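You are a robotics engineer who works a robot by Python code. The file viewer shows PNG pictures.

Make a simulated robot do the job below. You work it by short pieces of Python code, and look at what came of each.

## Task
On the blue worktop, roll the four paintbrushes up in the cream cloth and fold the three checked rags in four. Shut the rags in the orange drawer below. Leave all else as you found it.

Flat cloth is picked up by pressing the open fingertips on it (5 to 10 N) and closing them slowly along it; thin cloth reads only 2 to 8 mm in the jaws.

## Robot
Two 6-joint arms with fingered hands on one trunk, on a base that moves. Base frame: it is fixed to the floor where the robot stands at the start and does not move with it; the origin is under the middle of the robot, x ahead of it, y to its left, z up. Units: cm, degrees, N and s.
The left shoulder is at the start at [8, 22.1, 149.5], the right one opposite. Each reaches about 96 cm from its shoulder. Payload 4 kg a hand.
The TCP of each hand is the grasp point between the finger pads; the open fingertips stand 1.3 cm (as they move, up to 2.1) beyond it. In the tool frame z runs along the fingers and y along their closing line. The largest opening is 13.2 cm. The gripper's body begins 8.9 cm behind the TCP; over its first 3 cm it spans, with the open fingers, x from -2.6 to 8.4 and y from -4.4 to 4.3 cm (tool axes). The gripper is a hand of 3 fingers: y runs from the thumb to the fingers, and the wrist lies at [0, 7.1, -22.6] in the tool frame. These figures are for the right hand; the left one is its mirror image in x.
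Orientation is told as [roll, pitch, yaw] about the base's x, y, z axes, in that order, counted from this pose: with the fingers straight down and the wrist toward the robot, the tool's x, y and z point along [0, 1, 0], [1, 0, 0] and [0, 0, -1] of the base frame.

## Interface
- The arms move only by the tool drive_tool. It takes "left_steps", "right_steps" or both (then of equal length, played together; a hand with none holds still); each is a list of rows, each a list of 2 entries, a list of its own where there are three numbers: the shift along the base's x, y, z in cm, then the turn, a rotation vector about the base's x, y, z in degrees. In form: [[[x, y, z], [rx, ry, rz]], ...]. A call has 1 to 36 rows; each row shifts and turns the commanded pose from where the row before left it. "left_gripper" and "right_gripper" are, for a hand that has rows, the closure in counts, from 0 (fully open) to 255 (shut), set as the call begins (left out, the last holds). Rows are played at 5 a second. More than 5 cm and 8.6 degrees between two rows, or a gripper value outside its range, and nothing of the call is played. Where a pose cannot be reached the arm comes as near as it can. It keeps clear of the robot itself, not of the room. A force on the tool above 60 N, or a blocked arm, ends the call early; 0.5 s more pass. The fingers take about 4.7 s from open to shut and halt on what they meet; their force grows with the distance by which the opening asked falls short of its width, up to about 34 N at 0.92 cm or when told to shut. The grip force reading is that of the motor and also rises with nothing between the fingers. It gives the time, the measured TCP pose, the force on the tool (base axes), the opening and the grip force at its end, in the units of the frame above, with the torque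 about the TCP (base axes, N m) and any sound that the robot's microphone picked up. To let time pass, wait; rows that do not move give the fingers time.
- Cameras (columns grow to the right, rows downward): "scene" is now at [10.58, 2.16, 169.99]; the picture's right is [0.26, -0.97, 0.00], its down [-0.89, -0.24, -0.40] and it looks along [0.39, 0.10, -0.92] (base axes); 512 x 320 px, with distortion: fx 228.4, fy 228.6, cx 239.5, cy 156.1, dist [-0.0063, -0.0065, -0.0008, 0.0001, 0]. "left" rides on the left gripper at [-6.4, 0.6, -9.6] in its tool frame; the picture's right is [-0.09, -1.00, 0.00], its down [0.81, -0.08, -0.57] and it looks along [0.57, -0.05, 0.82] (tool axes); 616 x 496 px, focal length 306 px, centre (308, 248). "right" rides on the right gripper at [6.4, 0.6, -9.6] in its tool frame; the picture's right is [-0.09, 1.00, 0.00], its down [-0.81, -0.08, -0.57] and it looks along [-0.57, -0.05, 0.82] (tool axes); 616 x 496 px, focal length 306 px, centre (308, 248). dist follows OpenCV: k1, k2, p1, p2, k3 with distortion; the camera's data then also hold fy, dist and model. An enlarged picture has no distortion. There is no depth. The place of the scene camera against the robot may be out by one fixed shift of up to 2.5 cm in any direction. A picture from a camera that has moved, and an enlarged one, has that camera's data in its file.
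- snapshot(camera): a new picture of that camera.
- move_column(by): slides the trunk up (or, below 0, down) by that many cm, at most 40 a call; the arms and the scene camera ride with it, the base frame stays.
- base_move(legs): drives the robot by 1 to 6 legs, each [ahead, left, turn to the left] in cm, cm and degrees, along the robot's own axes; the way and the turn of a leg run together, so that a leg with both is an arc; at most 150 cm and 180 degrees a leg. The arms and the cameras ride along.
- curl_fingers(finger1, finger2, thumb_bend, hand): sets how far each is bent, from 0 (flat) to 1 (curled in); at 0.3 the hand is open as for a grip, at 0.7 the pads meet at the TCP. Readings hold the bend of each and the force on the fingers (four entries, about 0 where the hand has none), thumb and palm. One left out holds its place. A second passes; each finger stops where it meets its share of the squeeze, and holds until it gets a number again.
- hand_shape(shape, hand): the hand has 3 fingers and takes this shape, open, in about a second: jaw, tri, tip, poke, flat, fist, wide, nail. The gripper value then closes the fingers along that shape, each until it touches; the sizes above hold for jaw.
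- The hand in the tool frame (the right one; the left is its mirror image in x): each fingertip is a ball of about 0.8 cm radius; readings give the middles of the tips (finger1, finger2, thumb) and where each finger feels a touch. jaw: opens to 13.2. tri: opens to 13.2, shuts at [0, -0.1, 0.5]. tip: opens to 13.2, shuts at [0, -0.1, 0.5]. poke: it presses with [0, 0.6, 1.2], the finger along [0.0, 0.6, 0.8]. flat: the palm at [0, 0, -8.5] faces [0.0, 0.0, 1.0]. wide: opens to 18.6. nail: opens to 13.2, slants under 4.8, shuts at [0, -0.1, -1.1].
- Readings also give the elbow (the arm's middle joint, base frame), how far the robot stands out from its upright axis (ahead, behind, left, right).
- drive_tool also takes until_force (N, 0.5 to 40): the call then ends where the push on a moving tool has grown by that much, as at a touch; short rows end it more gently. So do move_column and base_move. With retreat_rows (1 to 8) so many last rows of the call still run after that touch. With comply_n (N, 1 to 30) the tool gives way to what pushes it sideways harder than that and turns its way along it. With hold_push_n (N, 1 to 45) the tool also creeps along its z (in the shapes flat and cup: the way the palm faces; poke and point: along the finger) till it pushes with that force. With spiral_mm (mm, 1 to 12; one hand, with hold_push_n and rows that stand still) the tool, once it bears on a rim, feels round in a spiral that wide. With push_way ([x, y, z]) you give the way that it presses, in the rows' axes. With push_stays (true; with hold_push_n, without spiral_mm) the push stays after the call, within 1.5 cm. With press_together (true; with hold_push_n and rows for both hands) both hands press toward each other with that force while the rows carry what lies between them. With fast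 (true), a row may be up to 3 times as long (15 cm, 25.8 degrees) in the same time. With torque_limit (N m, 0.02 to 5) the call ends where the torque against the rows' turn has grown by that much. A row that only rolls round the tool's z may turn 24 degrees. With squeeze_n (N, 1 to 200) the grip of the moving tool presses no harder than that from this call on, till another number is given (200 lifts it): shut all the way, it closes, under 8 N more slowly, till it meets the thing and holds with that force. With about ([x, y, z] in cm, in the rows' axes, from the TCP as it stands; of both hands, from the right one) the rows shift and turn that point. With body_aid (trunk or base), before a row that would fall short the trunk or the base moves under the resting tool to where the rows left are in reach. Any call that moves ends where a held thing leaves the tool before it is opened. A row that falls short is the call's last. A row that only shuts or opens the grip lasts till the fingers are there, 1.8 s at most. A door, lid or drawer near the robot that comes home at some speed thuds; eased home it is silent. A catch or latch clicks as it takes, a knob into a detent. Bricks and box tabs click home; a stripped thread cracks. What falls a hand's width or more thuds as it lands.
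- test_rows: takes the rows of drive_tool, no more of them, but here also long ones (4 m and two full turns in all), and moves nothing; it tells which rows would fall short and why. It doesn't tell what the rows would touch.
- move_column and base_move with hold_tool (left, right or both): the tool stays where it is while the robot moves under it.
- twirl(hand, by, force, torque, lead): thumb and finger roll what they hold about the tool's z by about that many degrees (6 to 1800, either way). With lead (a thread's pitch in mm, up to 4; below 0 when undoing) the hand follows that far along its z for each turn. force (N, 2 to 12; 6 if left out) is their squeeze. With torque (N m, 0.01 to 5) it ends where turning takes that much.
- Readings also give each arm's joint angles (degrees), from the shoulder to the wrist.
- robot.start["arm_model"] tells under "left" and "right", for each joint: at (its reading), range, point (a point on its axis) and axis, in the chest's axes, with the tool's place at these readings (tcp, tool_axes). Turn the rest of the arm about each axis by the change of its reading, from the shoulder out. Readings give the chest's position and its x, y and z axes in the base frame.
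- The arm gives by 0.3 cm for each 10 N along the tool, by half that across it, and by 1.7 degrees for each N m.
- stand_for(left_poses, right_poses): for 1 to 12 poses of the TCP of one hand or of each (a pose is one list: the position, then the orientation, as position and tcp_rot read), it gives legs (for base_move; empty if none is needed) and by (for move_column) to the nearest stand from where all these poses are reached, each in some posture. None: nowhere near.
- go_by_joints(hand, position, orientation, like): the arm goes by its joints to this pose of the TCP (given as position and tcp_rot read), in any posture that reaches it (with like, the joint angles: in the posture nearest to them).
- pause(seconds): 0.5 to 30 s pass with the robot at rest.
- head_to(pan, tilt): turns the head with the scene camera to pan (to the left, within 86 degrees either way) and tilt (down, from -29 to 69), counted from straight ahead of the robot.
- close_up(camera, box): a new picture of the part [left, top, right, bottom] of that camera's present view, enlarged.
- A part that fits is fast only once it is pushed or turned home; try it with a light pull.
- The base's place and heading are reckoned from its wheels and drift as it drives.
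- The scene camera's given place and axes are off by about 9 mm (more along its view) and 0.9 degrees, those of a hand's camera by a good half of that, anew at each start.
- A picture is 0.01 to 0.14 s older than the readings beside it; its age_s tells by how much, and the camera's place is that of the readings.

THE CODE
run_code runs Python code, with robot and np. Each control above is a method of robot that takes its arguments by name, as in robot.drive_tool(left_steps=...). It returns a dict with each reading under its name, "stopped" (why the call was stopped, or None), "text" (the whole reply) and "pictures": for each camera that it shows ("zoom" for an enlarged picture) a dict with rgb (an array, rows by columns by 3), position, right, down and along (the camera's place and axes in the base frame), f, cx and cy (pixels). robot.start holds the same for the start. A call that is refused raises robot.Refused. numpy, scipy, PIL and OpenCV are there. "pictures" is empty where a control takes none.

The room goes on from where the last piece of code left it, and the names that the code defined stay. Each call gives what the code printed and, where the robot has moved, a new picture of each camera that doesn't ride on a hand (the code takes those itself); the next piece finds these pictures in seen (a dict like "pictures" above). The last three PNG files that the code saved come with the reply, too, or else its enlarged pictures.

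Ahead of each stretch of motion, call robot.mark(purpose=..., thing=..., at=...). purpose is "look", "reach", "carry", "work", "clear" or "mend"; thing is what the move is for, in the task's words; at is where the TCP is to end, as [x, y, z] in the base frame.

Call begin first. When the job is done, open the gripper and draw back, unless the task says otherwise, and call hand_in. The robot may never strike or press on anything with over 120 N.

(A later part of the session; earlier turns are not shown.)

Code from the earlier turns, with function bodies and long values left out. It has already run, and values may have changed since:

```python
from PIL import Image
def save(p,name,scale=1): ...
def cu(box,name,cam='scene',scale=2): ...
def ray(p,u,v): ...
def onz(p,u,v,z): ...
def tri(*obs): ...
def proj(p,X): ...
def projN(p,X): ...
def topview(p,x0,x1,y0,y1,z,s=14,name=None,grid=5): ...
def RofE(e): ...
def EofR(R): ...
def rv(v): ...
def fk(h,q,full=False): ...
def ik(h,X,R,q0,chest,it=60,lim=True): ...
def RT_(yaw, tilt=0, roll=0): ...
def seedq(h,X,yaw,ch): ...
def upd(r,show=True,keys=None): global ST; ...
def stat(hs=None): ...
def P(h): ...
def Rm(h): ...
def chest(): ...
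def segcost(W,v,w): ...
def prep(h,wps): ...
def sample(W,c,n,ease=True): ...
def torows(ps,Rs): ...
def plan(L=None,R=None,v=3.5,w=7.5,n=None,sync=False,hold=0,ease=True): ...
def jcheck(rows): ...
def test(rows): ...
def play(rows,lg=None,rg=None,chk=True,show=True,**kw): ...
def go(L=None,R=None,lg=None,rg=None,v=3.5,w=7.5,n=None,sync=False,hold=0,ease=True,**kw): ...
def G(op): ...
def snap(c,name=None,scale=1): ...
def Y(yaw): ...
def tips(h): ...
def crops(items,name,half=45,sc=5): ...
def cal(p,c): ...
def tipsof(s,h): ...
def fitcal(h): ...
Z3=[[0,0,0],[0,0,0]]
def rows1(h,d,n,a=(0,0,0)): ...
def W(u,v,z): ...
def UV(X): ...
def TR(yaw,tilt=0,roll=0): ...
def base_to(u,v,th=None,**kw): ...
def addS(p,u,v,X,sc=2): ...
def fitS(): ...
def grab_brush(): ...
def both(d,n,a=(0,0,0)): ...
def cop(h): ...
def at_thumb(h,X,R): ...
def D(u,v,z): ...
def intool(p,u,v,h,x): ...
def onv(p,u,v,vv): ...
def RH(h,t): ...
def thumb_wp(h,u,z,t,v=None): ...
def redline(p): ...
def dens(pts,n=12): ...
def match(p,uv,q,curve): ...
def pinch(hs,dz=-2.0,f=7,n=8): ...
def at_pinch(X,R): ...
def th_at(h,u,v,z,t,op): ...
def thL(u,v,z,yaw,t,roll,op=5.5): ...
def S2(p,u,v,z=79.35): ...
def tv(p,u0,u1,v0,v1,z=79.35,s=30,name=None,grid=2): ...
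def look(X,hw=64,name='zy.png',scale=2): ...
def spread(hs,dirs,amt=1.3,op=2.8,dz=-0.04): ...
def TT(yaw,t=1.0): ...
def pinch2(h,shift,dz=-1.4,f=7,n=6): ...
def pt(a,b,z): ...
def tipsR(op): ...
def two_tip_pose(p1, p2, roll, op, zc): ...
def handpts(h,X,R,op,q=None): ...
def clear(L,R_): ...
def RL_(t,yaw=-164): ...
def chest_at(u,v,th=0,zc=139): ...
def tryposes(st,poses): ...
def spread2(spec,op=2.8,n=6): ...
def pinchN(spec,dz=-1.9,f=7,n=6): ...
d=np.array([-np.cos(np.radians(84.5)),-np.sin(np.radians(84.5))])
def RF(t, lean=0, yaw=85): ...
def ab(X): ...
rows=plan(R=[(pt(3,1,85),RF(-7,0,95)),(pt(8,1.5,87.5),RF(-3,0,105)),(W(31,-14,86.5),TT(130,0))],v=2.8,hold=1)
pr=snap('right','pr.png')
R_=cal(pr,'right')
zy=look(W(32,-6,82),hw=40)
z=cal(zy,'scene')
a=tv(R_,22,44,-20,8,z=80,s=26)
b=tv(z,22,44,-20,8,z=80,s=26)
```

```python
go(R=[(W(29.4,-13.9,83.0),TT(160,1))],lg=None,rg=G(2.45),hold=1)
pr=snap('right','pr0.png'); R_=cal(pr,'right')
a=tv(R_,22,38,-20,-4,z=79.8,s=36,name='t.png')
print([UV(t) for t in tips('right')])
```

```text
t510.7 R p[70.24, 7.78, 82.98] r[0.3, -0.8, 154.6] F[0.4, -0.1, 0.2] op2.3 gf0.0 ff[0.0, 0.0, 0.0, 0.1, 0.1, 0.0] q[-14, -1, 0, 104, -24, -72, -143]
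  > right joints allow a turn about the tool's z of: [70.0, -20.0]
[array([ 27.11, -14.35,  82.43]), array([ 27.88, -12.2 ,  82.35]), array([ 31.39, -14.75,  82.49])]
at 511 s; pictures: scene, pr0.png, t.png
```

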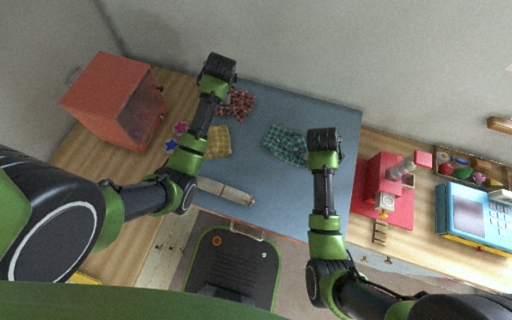

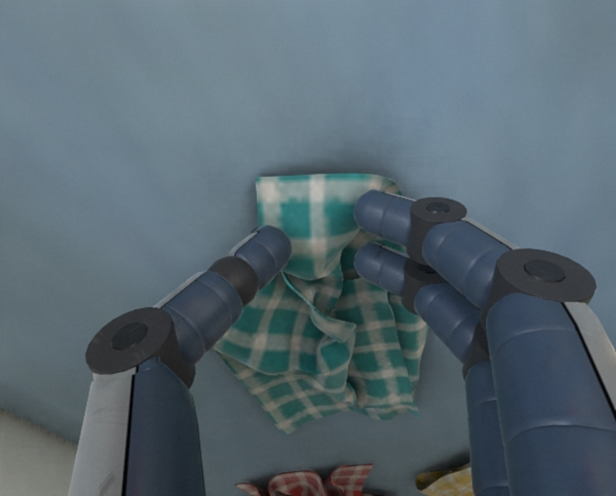

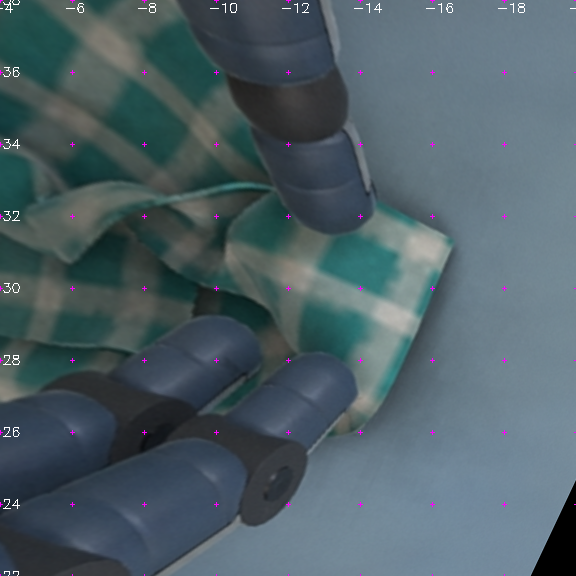

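```python
R1=rv(D(np.cos(np.radians(-20)),np.sin(np.radians(-20)),0)*12)@TT(160,3.5)
go(R=[(W(29.45,-14.0,81.9),R1)],show=False)
print([UV(t) for t in tips('right')])
pinch2('right',D(0,0,0),dz=-1.9)
pr=snap('right','pr0.png')
robot.mark(purpose='work',thing='green checked rag',at=pt(4,5,82.5).tolist())
rows=plan(R=[(W(29.4,-13.7,83),R1),(W(29,-10,86.5),TT(150,0))],v=1.6,hold=1)
play(rows,rg=255,squeeze_n=15)
pr=snap('right','pr.png')
```

```text
> right joints allow a turn about the tool's z of: [80.0, -20.0]
[array([ 27.19, -14.25,  81.22]), array([ 27.96, -12.13,  81.64]), array([ 31.46, -14.66,  81.31])]
STOPPED: stopped in row 5 (right hand): the force on the tool changed by as much as was asked; the commanded pose now lies on the row's line, as far along as the tool got
  > right joints allow a turn about the tool's z of: [90.0, -20.0]
  > stopped in row 5 (right hand): the force on the tool changed by as much as was asked; the commanded pose now lies on the row's line, as far along as the tool got
  > right joints allow a turn about the tool's z of: [90.0, -20.0]
cop (array([ 0.37, -1.77,  6.4 ]), array([ 0.17, -0.56])) [array([ 27.17, -14.3 ,  79.98]), array([ 27.95, -12.09,  80.34]), array([ 31.46, -14.62,  80.02])]
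t518.0 R p[70.32, 7.83, 80.64] r[-12.2, -3.5, 155.1] F[-1.1, 0.6, 6.6] op0.0 gf6.8 ff[2.1, 0.0, 0.0, 0.0, 0.1, 0.0] q[-6, -4, 0, 103, -9, -62, -145]
  > right joints allow a turn about the tool's z of: [90.0, -20.0]
t520.0 R p[70.16, 11.8, 86.23] r[0.0, 0.0, 144.4] F[0.6, -0.1, -0.5] op0.0 gf6.9 ff[0.0, 0.1, 0.1, 0.0, 0.0, 0.0] q[-21, 2, 0, 106, -32, -83, -129]
  > right joints allow a turn about the tool's z of: [50.0, -40.0]
at 520 s; pictures: scene, pr0.png, pr.png
```

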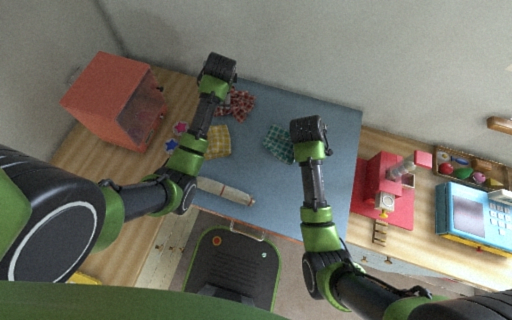

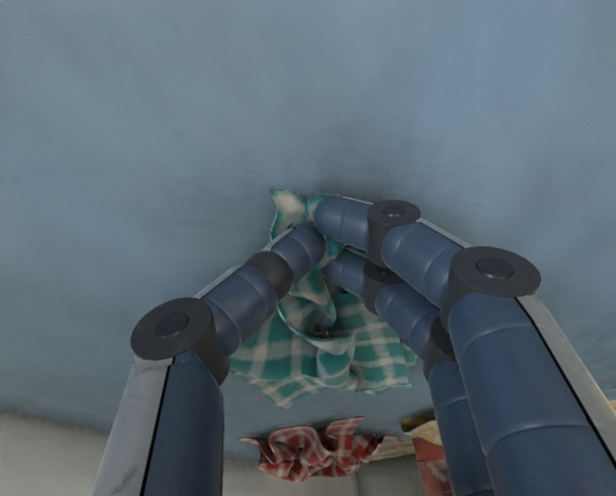

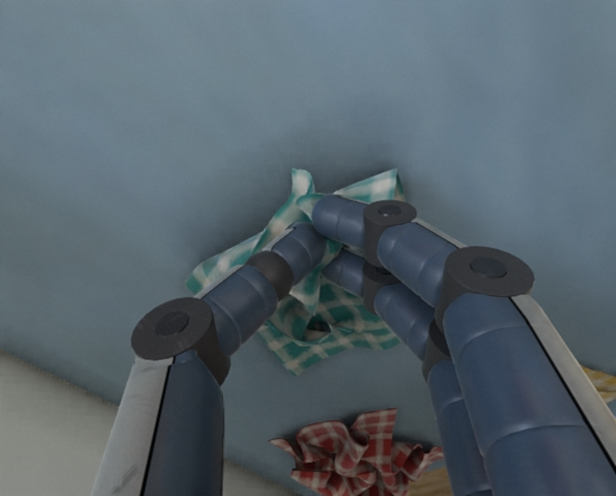

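```python
rows=plan(R=[(pt(9.5,5.2,86.2),TT(135,0)),(pt(5.3,5.0,83.6),TT(120,0))],v=1.5,hold=1)
jcheck(rows); play(rows,rg=255,squeeze_n=15)
pr=snap('right','pr.png'); R_=cal(pr,'right')
zy=look(W(32,-6,82),hw=40); z=cal(zy,'scene')
a=tv(R_,22,44,-20,8,z=80,s=26); b=tv(z,22,44,-20,8,z=80,s=26)
Image.fromarray(np.hstack([b,a])).save('t.png')
```

```text
jc right 10 min [ -33.    3.    0.   85.  -41. -102. -127.] max [-22.  15.   0. 105. -33. -84. -92.] minabsJ6 84.0 err 0.0
t522.3 R p[71.17, 21.3, 83.56] r[0.1, -0.2, 114.5] F[0.5, -0.3, 0.1] op0.0 gf6.5 ff[0.0, 0.0, 0.0, 0.1, 0.0, 0.0] q[-33, 14, 0, 86, -41, -102, -92]
  > right joints allow a turn about the tool's z of: [20.0, -80.0]
at 522 s; pictures: scene, pr.png, zy.png, t.png
```

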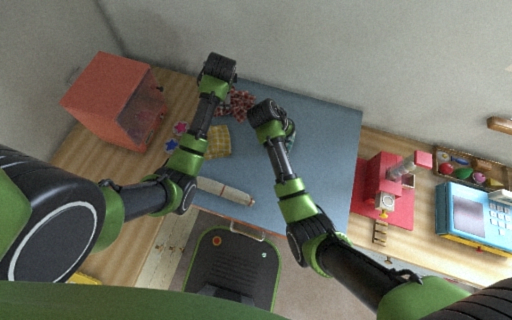

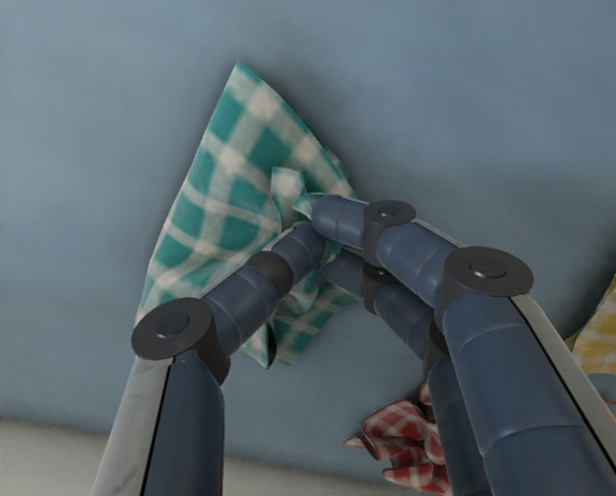

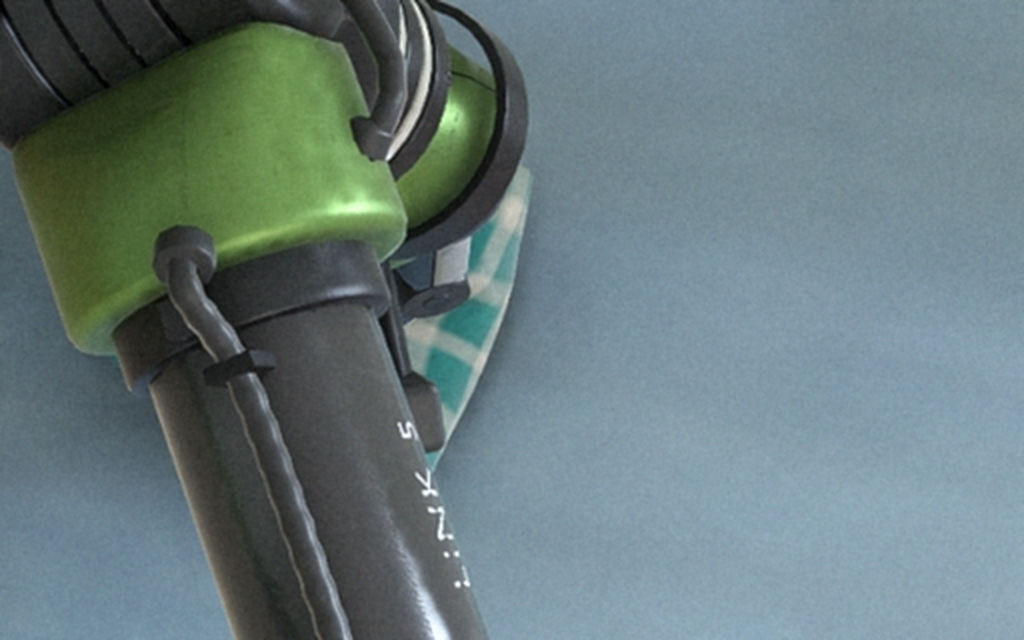

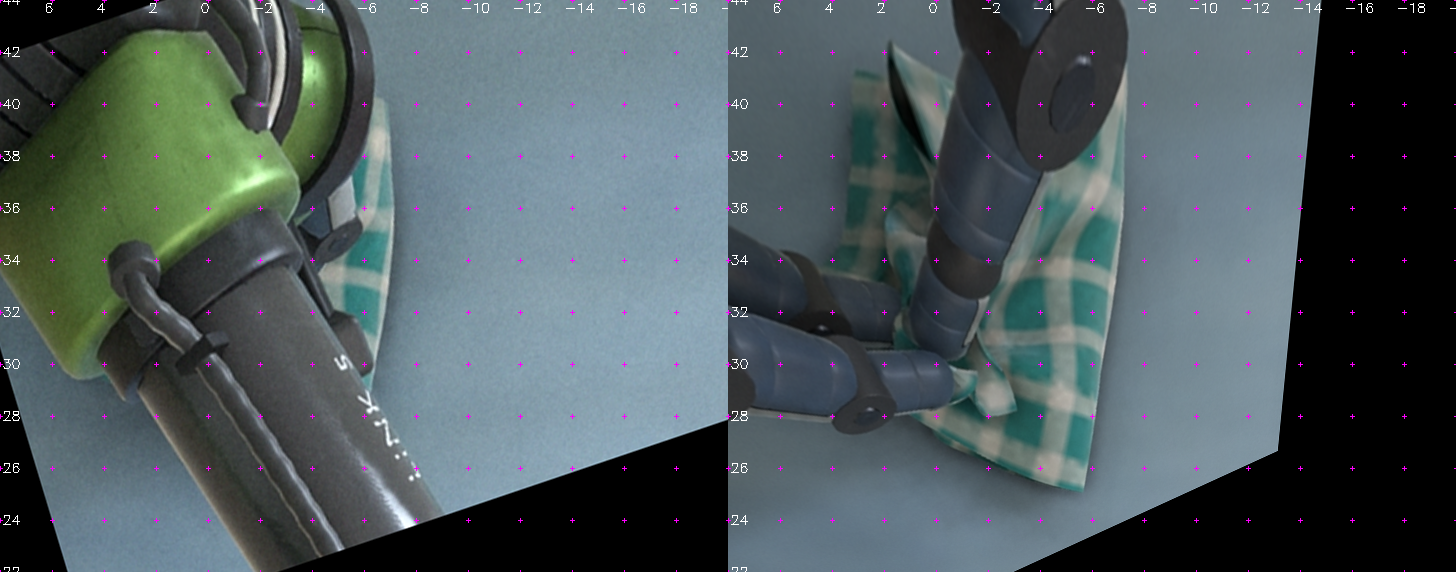

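```python
robot.mark(purpose='mend',thing='green checked rag',at=pt(13.5,5,85).tolist())
rows=plan(R=[(pt(9.5,5.0,85.3),TT(125,0)),(pt(14.5,5.0,84.6),TT(130,0))],v=1.5,hold=2)
play(rows)
pr=snap('right','pr.png'); R_=cal(pr,'right')
zy=look(W(32,-4,82),hw=40); z=cal(zy,'scene')
a=tv(R_,22,44,-18,10,z=80,s=26); b=tv(z,22,44,-18,10,z=80,s=26)
Image.fromarray(np.hstack([b,a])).save('t.png')
```

```text
t524.5 R p[69.43, 12.17, 84.62] r[-0.1, 0.4, 124.5] F[0.6, 0.5, 0.1] op0.0 gf6.9 ff[0.0, 0.0, 0.0, 0.0, 0.1, 0.1] q[-24, 4, 0, 101, -39, -93, -110]
  > right joints allow a turn about the tool's z of: [30.0, -60.0]
at 525 s; pictures: scene, pr.png, zy.png, t.png
```

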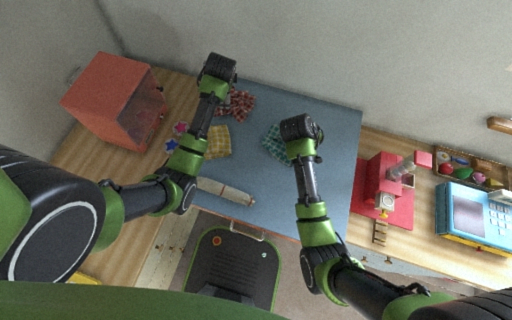

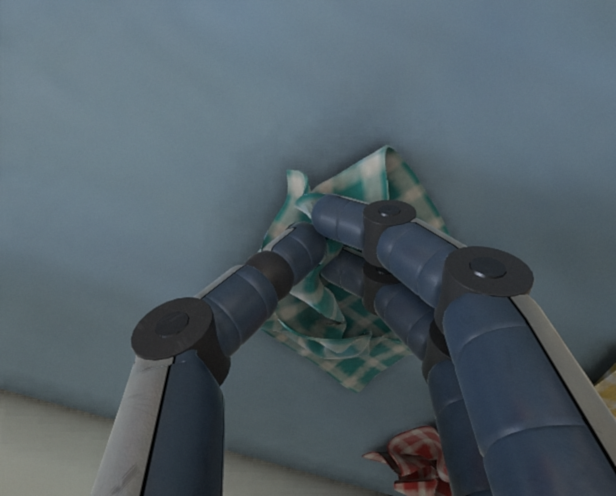

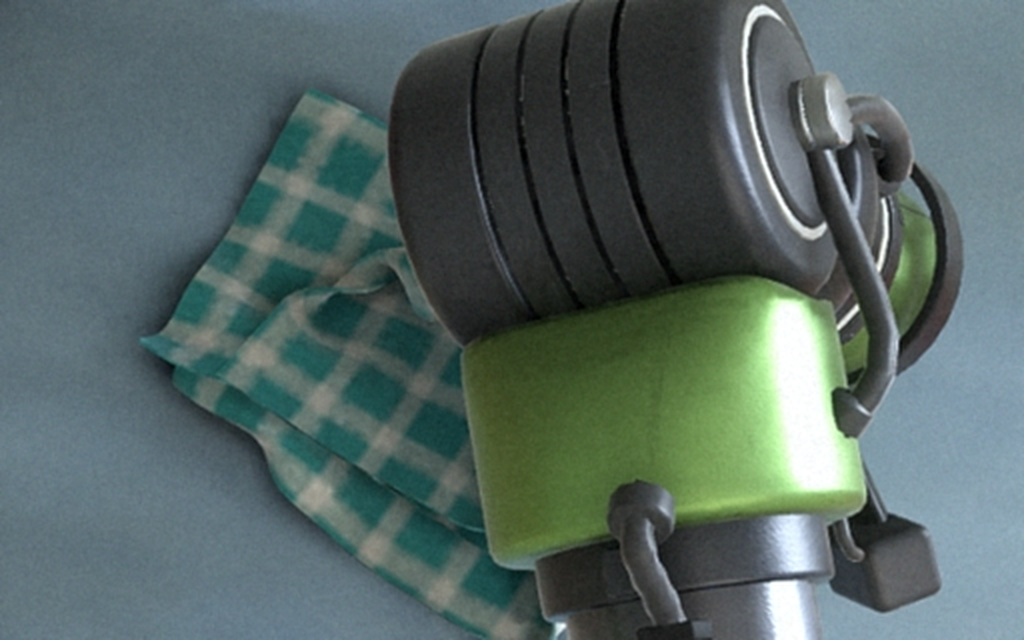

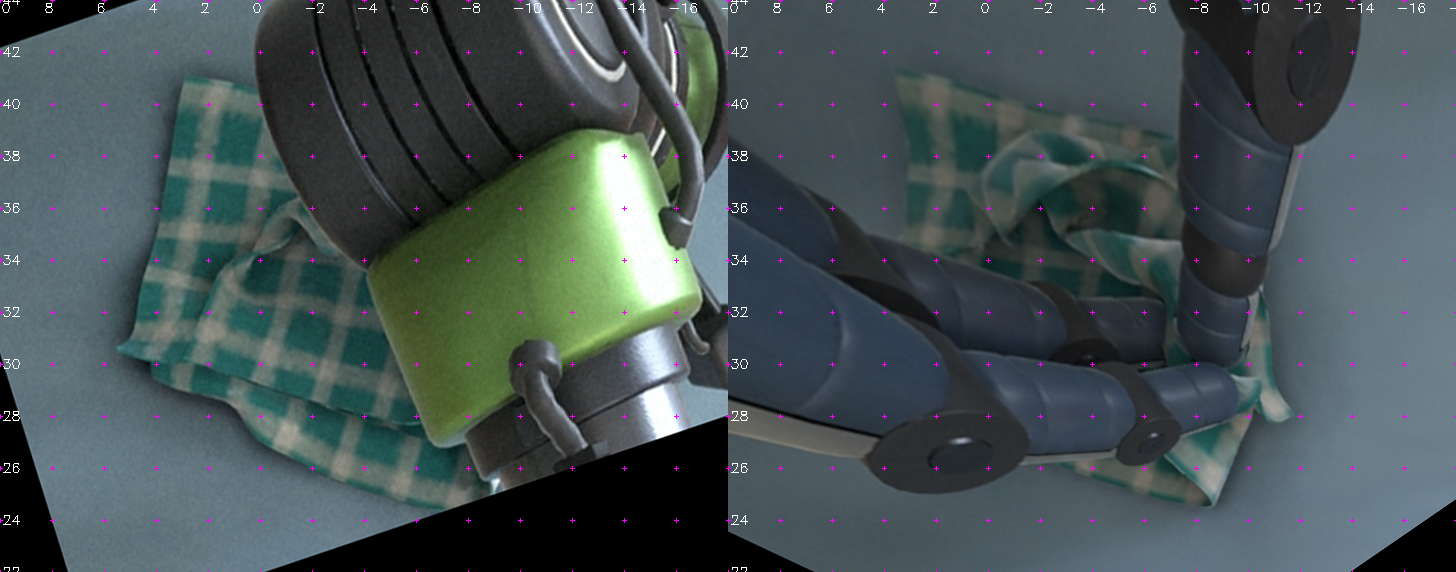

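```python
robot.mark(purpose='work',thing='green checked rag',at=pt(8.7,4.6,82.8).tolist())
rows=plan(R=[(pt(11.5,4.8,84.6),TT(125,0)),(pt(8.7,4.6,83.0),TT(118,0))],v=1.3,hold=1)
play(rows)
pr=snap('right','pr.png'); R_=cal(pr,'right')
zy=look(W(32,-4,82),hw=40); z=cal(zy,'scene')
a=tv(R_,22,44,-18,10,z=80,s=26); b=tv(z,22,44,-18,10,z=80,s=26)
Image.fromarray(np.hstack([b,a])).save('t.png')
```

```text
t526.7 R p[70.88, 17.81, 83.01] r[0.0, -0.4, 112.3] F[0.7, -0.7, 0.2] op0.0 gf7.1 ff[0.0, 0.0, 0.1, 0.1, 0.0, 0.0] q[-29, 12, 0, 89, -40, -101, -93]
  > right joints allow a turn about the tool's z of: [20.0, -80.0]
at 527 s; pictures: scene, pr.png, zy.png, t.png
```

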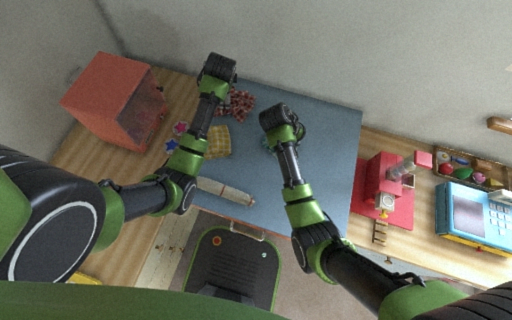

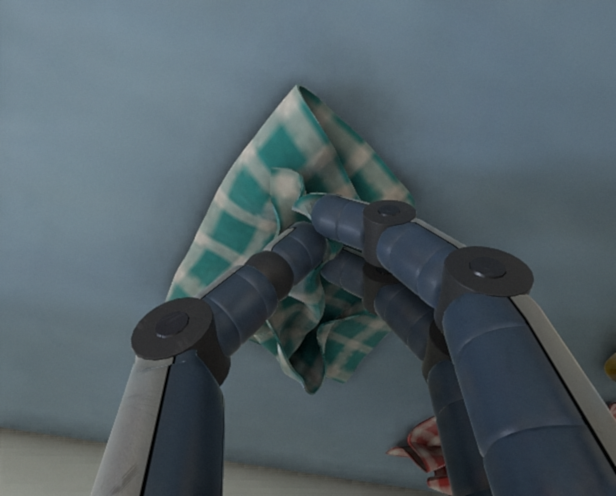

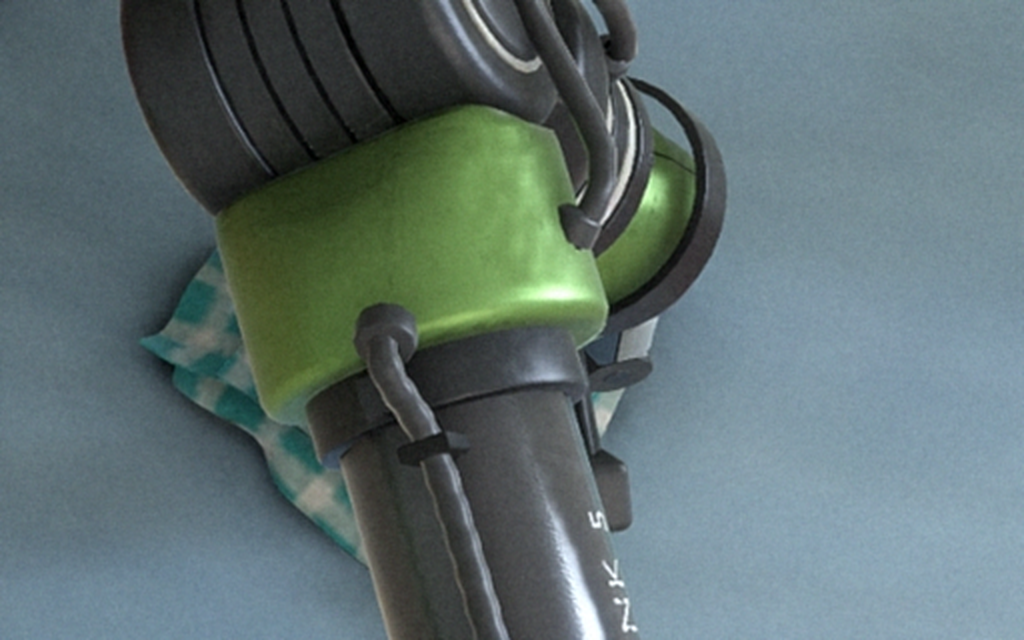

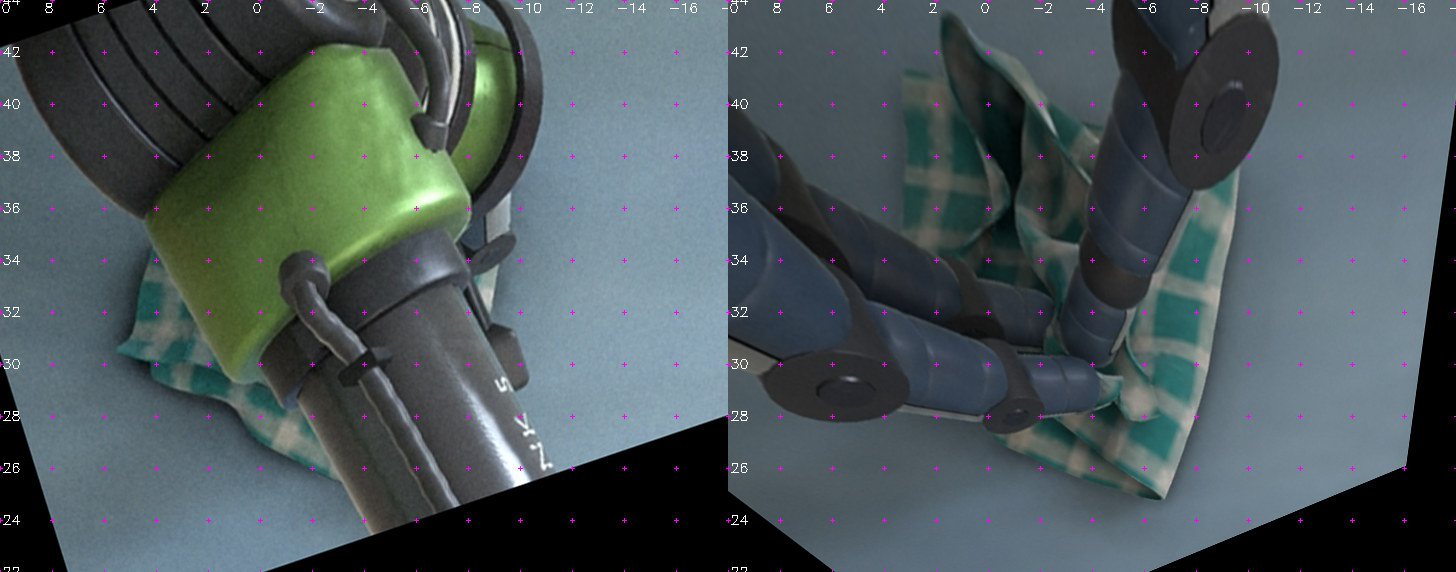

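```python
rows={'right':[[[0,0,-.3],[0,0,0]]]*2+rows1('right',D(*(-d*2.8),-.1),6)['right']}
play(rows,rg=G(2.8),chk=False,show=False)
robot.mark(purpose='reach',thing='green checked rag',at=W(32.3,-7.8,80.7).tolist())
p=UV(P('right'))
rows=plan(R=[(W(p[0],p[1]+.5,86),TT(116,0)),(W(31.5,-9,86.5),rv(D(0,1,0)*-5)@TT(100,0))],v=2.6,hold=1)
jcheck(rows); play(rows)
pr=snap('right','pr.png'); R_=cal(pr,'right')
zy=look(W(32,-4,82),hw=40); z=cal(zy,'scene')
a=tv(R_,22,44,-18,10,z=80,s=26); b=tv(z,22,44,-18,10,z=80,s=26)
Image.fromarray(np.hstack([b,a])).save('t.png')
```

```text
> right joints allow a turn about the tool's z of: [20.0, -80.0]
  jc right 8 min [ -33.   13.    0.   85.  -43. -109.  -92.] max [ -23.   16.    0.   93.  -41. -103.  -85.] minabsJ6 103.0 err 0.0
t530.8 R p[72.8, 12.55, 86.53] r[-5.0, 1.0, 94.3] F[0.2, 0.2, -0.8] op2.8 gf0.0 ff[0.0, 0.0, 0.0, 0.0, 0.0, 0.0] q[-23, 12, 0, 94, -43, -109, -85]
  > right joints allow a turn about the tool's z of: [10.0, -90.0]
at 531 s; pictures: scene, pr.png, zy.png, t.png
```

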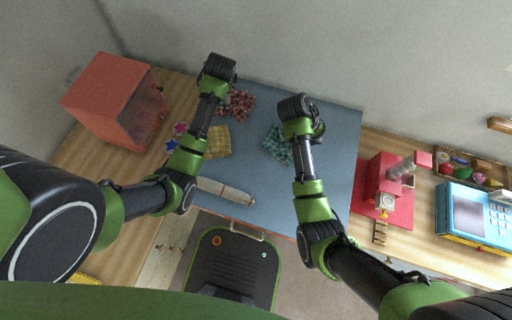

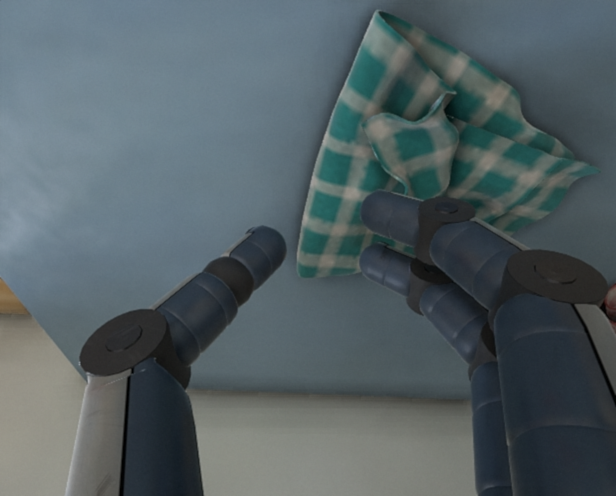

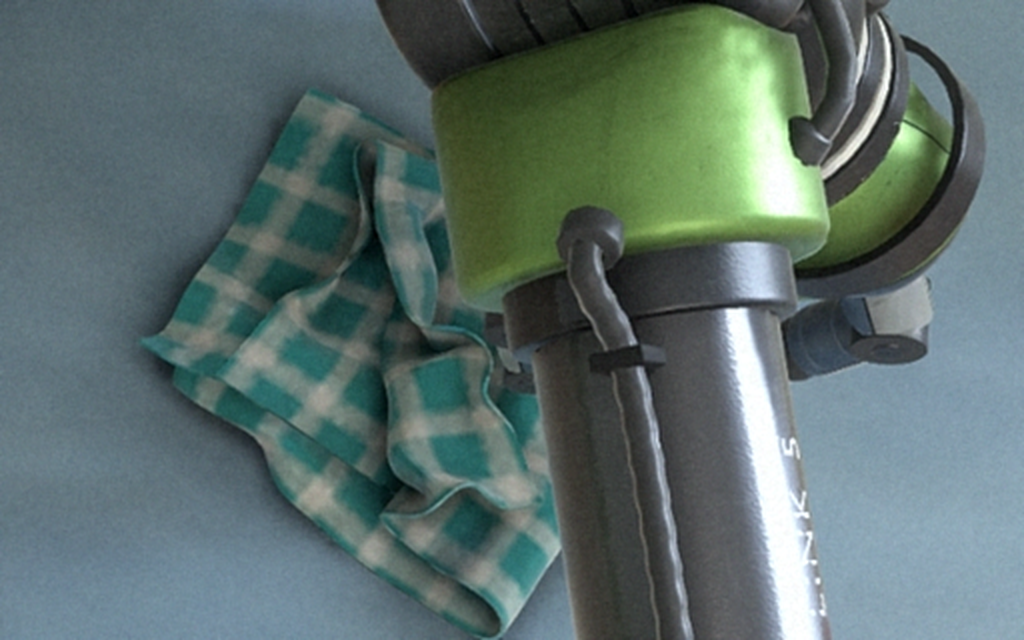

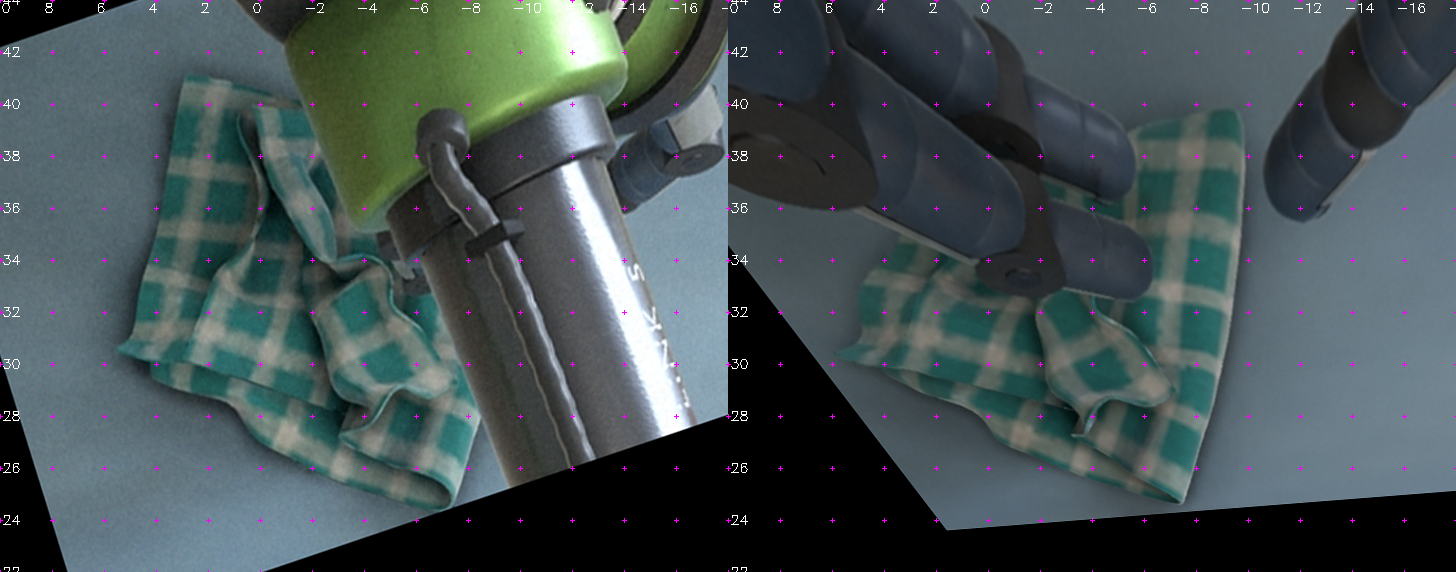

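```python
rows=plan(R=[(W(33.1,-8.2,82.1),TT(86,5))],hold=1); jcheck(rows); play(rows)
print([UV(t) for t in tips('right')])
pinch2('right',D(.1,1.3,0),dz=-2.0)
pr=snap('right','pr.png')
```

```text
jc right 6 min [ -23.   14.    0.   78.  -42. -111.  -84.] max [ -20.   19.    0.   91.  -33. -109.  -72.] minabsJ6 109.0 err 0.0
t532.2 R p[74.47, 13.18, 82.05] r[0.3, -5.0, 80.8] F[0.1, -0.2, 0.3] op2.8 gf0.0 ff[0.0, 0.0, 0.0, 0.1, 0.0, 0.0] q[-20, 19, 0, 79, -33, -111, -72]
  > right joints allow a turn about the tool's z of: [0.0, -100.0]
[array([32.06, -5.84, 81.74]), array([34.43, -5.97, 81.73]), array([ 33.  , -10.48,  81.35])]
STOPPED: stopped in row 5 (right hand): the force on the tool changed by as much as was asked; the commanded pose now lies on the row's line, as far along as the tool got
  > right joints allow a turn about the tool's z of: [10.0, -100.0]
  > stopped in row 5 (right hand): the force on the tool changed by as much as was asked; the commanded pose now lies on the row's line, as far along as the tool got
  > right joints allow a turn about the tool's z of: [10.0, -100.0]
cop (array([-1.02, -0.9 ,  6.8 ]), array([-1.9 , -1.07])) [array([32.02, -5.9 , 80.26]), array([34.38, -6.03, 80.25]), array([ 32.95, -10.55,  79.89])]
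t537.3 R p[74.76, 14.5, 80.67] r[0.1, -5.1, 80.9] F[-0.7, -0.1, 5.1] op0.22 gf7.0 ff[0.0, 0.0, 0.0, 0.1, 0.0, 0.0] q[-21, 20, 0, 75, -32, -109, -70]
  > right joints allow a turn about the tool's z of: [10.0, -100.0]
at 537 s; pictures: scene, pr.png
```

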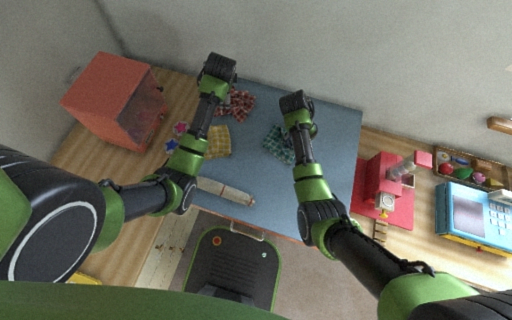

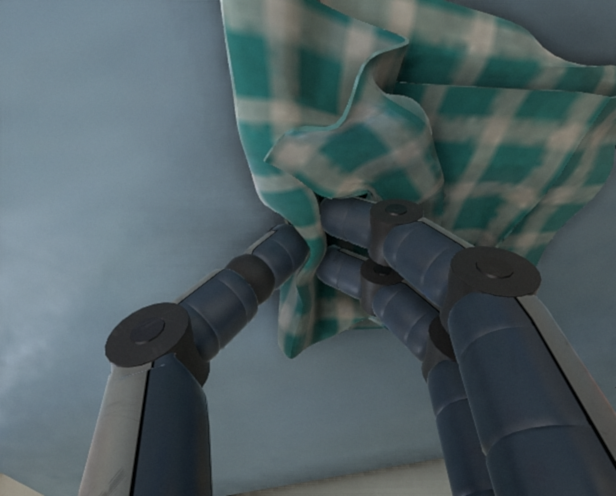

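```python
robot.mark(purpose='work',thing='green checked rag',at=W(18,-22,95).tolist())
rows=plan(R=[(W(33.2,-6.0,83.5),TT(92,2)),(W(32.5,-4,89),TT(115,0)),(W(30,-6,94.5),TT(140,0)),(W(19,-22,95),TT(165,0))],v=2.2,w=6,hold=3)
jcheck(rows); play(rows,rg=255,squeeze_n=20)
pr=snap('right','pr.png'); R_=cal(pr,'right')
zy=look(W(19,-22,88),hw=40); z=cal(zy,'scene')
```

```text
jc right 24 min [ -27.  -14.    0.   75.  -42. -111. -163.] max [ -2.  21.   0. 138. -13. -86. -71.] minabsJ6 86.0 err 0.0
t542.3 R p[59.13, 0.69, 94.77] r[-0.1, 0.1, 159.1] F[0.7, 0.4, -0.7] op0.14 gf20.1 ff[0.0, 0.0, 0.0, 0.0, 0.0, 0.0] q[-2, -14, 0, 138, -13, -85, -163]
  > right joints allow a turn about the tool's z of: [60.0, 0.0]
at 543 s; pictures: scene, pr.png, zy.png
```

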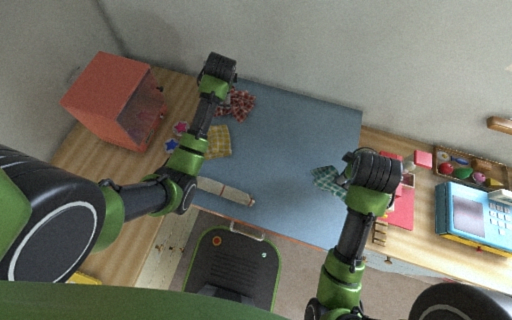

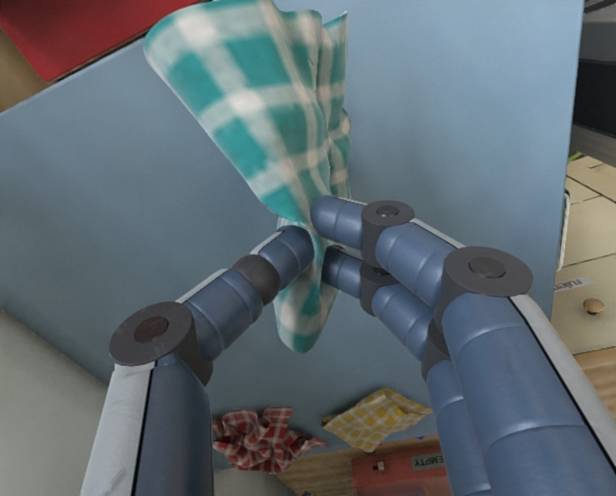

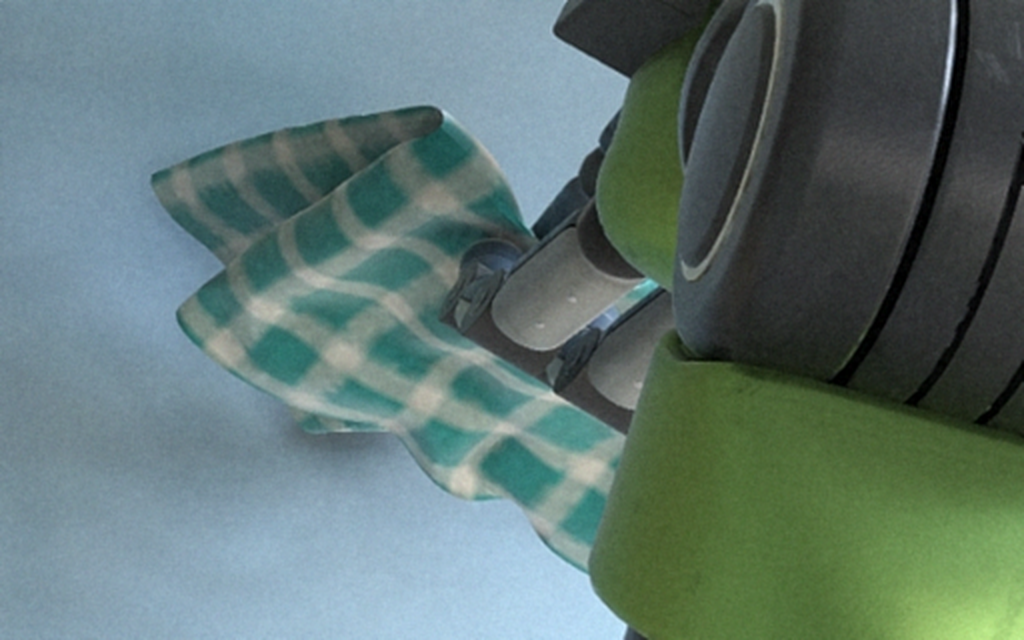

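```python
d=np.array([np.cos(np.radians(-9)),np.sin(np.radians(-9))]); r_=np.array([d[1],-d[0]]); S0=np.array([15.5,-20.5])
robot.mark(purpose='work',thing='green checked rag',at=pt(15,0,81.4).tolist())
R0=TT(166,0)
rows=plan(R=[(pt(.3,0,94.3),R0),(pt(1.8,0,91.3),R0),(pt(6,0,88.5),R0),(pt(10.7,0,85.2),R0),(pt(15,0,81.7),TT(166,3))],v=1.4,hold=1)
jcheck(rows); play(rows)
pr=snap('right','pr.png'); R_=cal(pr,'right')
zy=look(W(24,-22,82),hw=40); z=cal(zy,'scene')
```

```text
jc right 20 min [  -6.  -20.    0.  102.  -15.  -85. -163.] max [   1.   -1.    0.  141.  -10.  -66. -160.] minabsJ6 66.0 err 0.0
t547.8 R p[70.26, -1.08, 81.67] r[0.2, -3.1, 160.4] F[0.4, -0.6, 0.4] op0.14 gf20.0 ff[0.0, 0.0, 0.1, 0.1, 0.1, 0.0] q[2, -1, 0, 103, -10, -66, -163]
  > right joints allow a turn about the tool's z of: [90.0, 0.0]
at 548 s; pictures: scene, pr.png, zy.png
```

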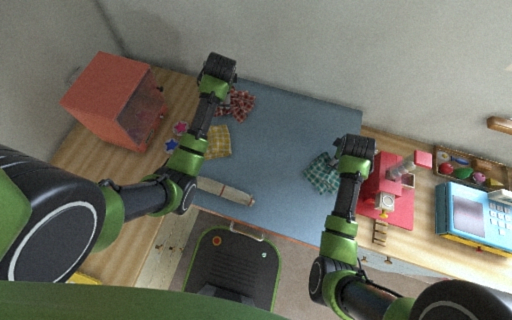

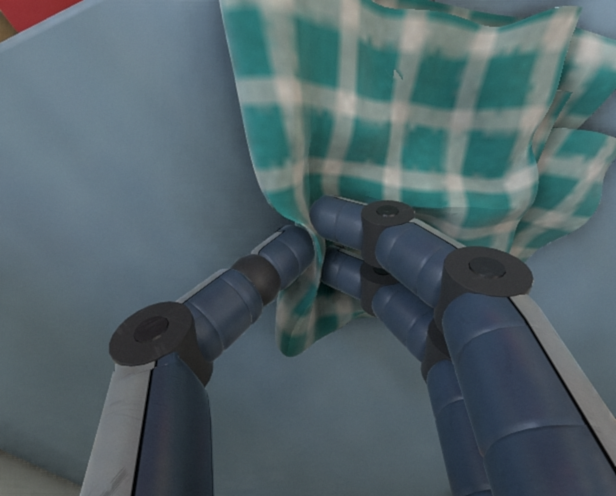

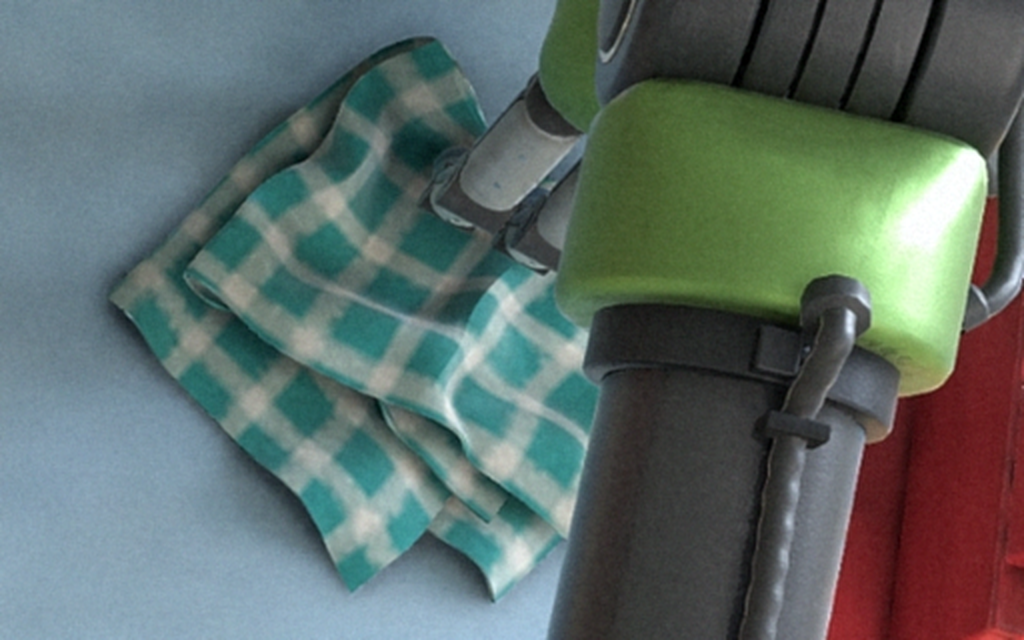

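```python
robot.mark(purpose='clear',thing='green checked rag',at=W(36,-22,88).tolist())
play({'right':[Z3]+rows1('right',D(*(d*2.0),.4),5)['right']},rg=G(2.8),chk=False,show=False)
p=UV(P('right'))
go(R=[(W(p[0]+.4,p[1],85),TT(166,2)),(W(30,-24,92),TT(165,0))],v=3,hold=1)
pr=snap('right','pr.png'); R_=cal(pr,'right')
zy=look(W(24,-22,82),hw=40); z=cal(zy,'scene')
a=tv(R_,12,36,-33,-9,z=79.8,s=30); b=tv(z,12,36,-33,-9,z=79.8,s=30)
Image.fromarray(np.hstack([b,a])).save('t.png')
```

```text
> right joints allow a turn about the tool's z of: [90.0, 0.0]
t551.8 R p[69.93, -2.28, 91.96] r[-0.5, 0.1, 159.3] F[1.1, -0.2, -0.3] op2.93 gf0.0 ff[0.1, 0.0, 0.1, 0.1, 0.0, 0.0] q[3, 0, 0, 118, -9, -80, -166]
  > right joints allow a turn about the tool's z of: [70.0, 0.0]
at 552 s; pictures: scene, pr.png, zy.png, t.png
```

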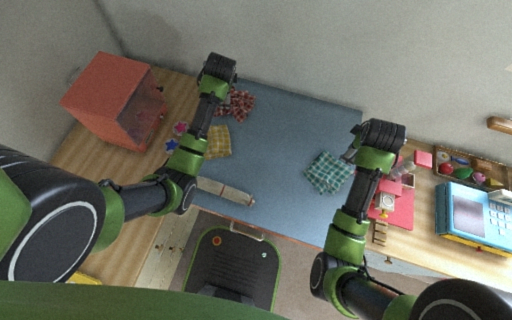

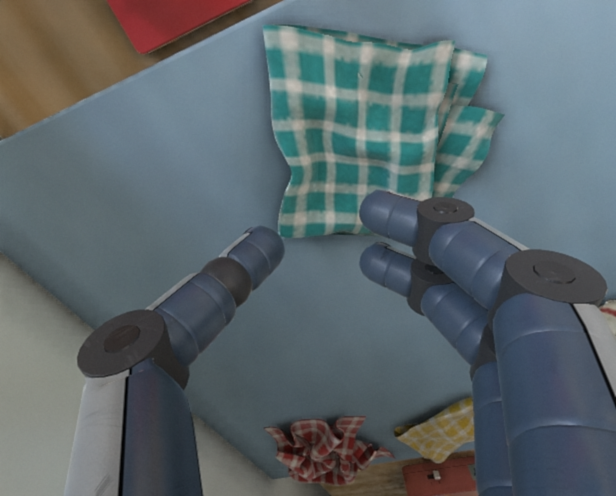

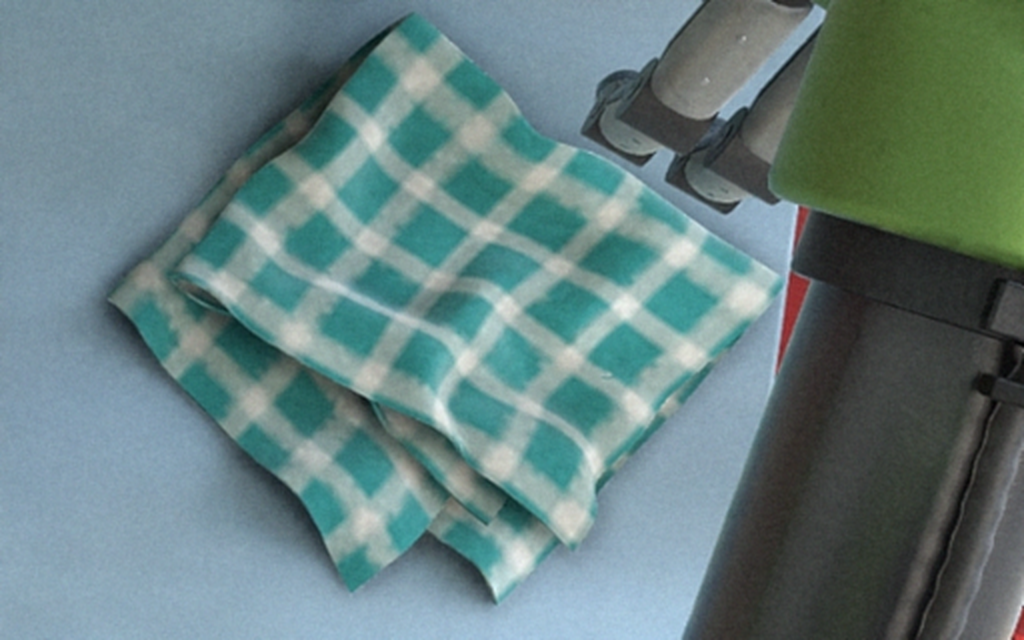

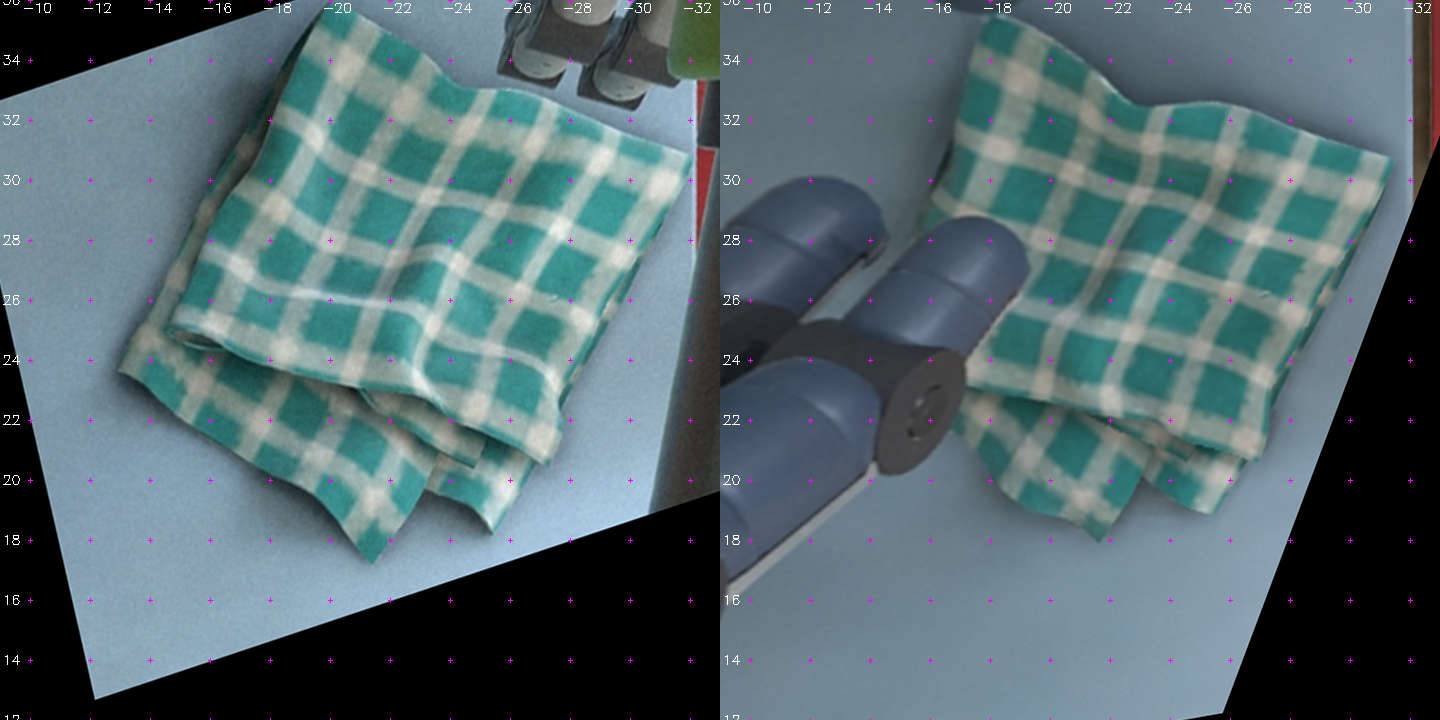

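```python
zr=look(W(44,21,81),hw=32,name='zr.png'); z=cal(zr,'scene')
pl=snap('left','pl.png'); L_=cal(pl,'left')
a=tv(L_,30,56,9,35,z=79.4,s=28); b=tv(z,30,56,9,35,z=79.4,s=28)
Image.fromarray(np.hstack([b,a])).save('t.png')
```

```text
at 552 s; pictures: zr.png, pl.png, t.png
```

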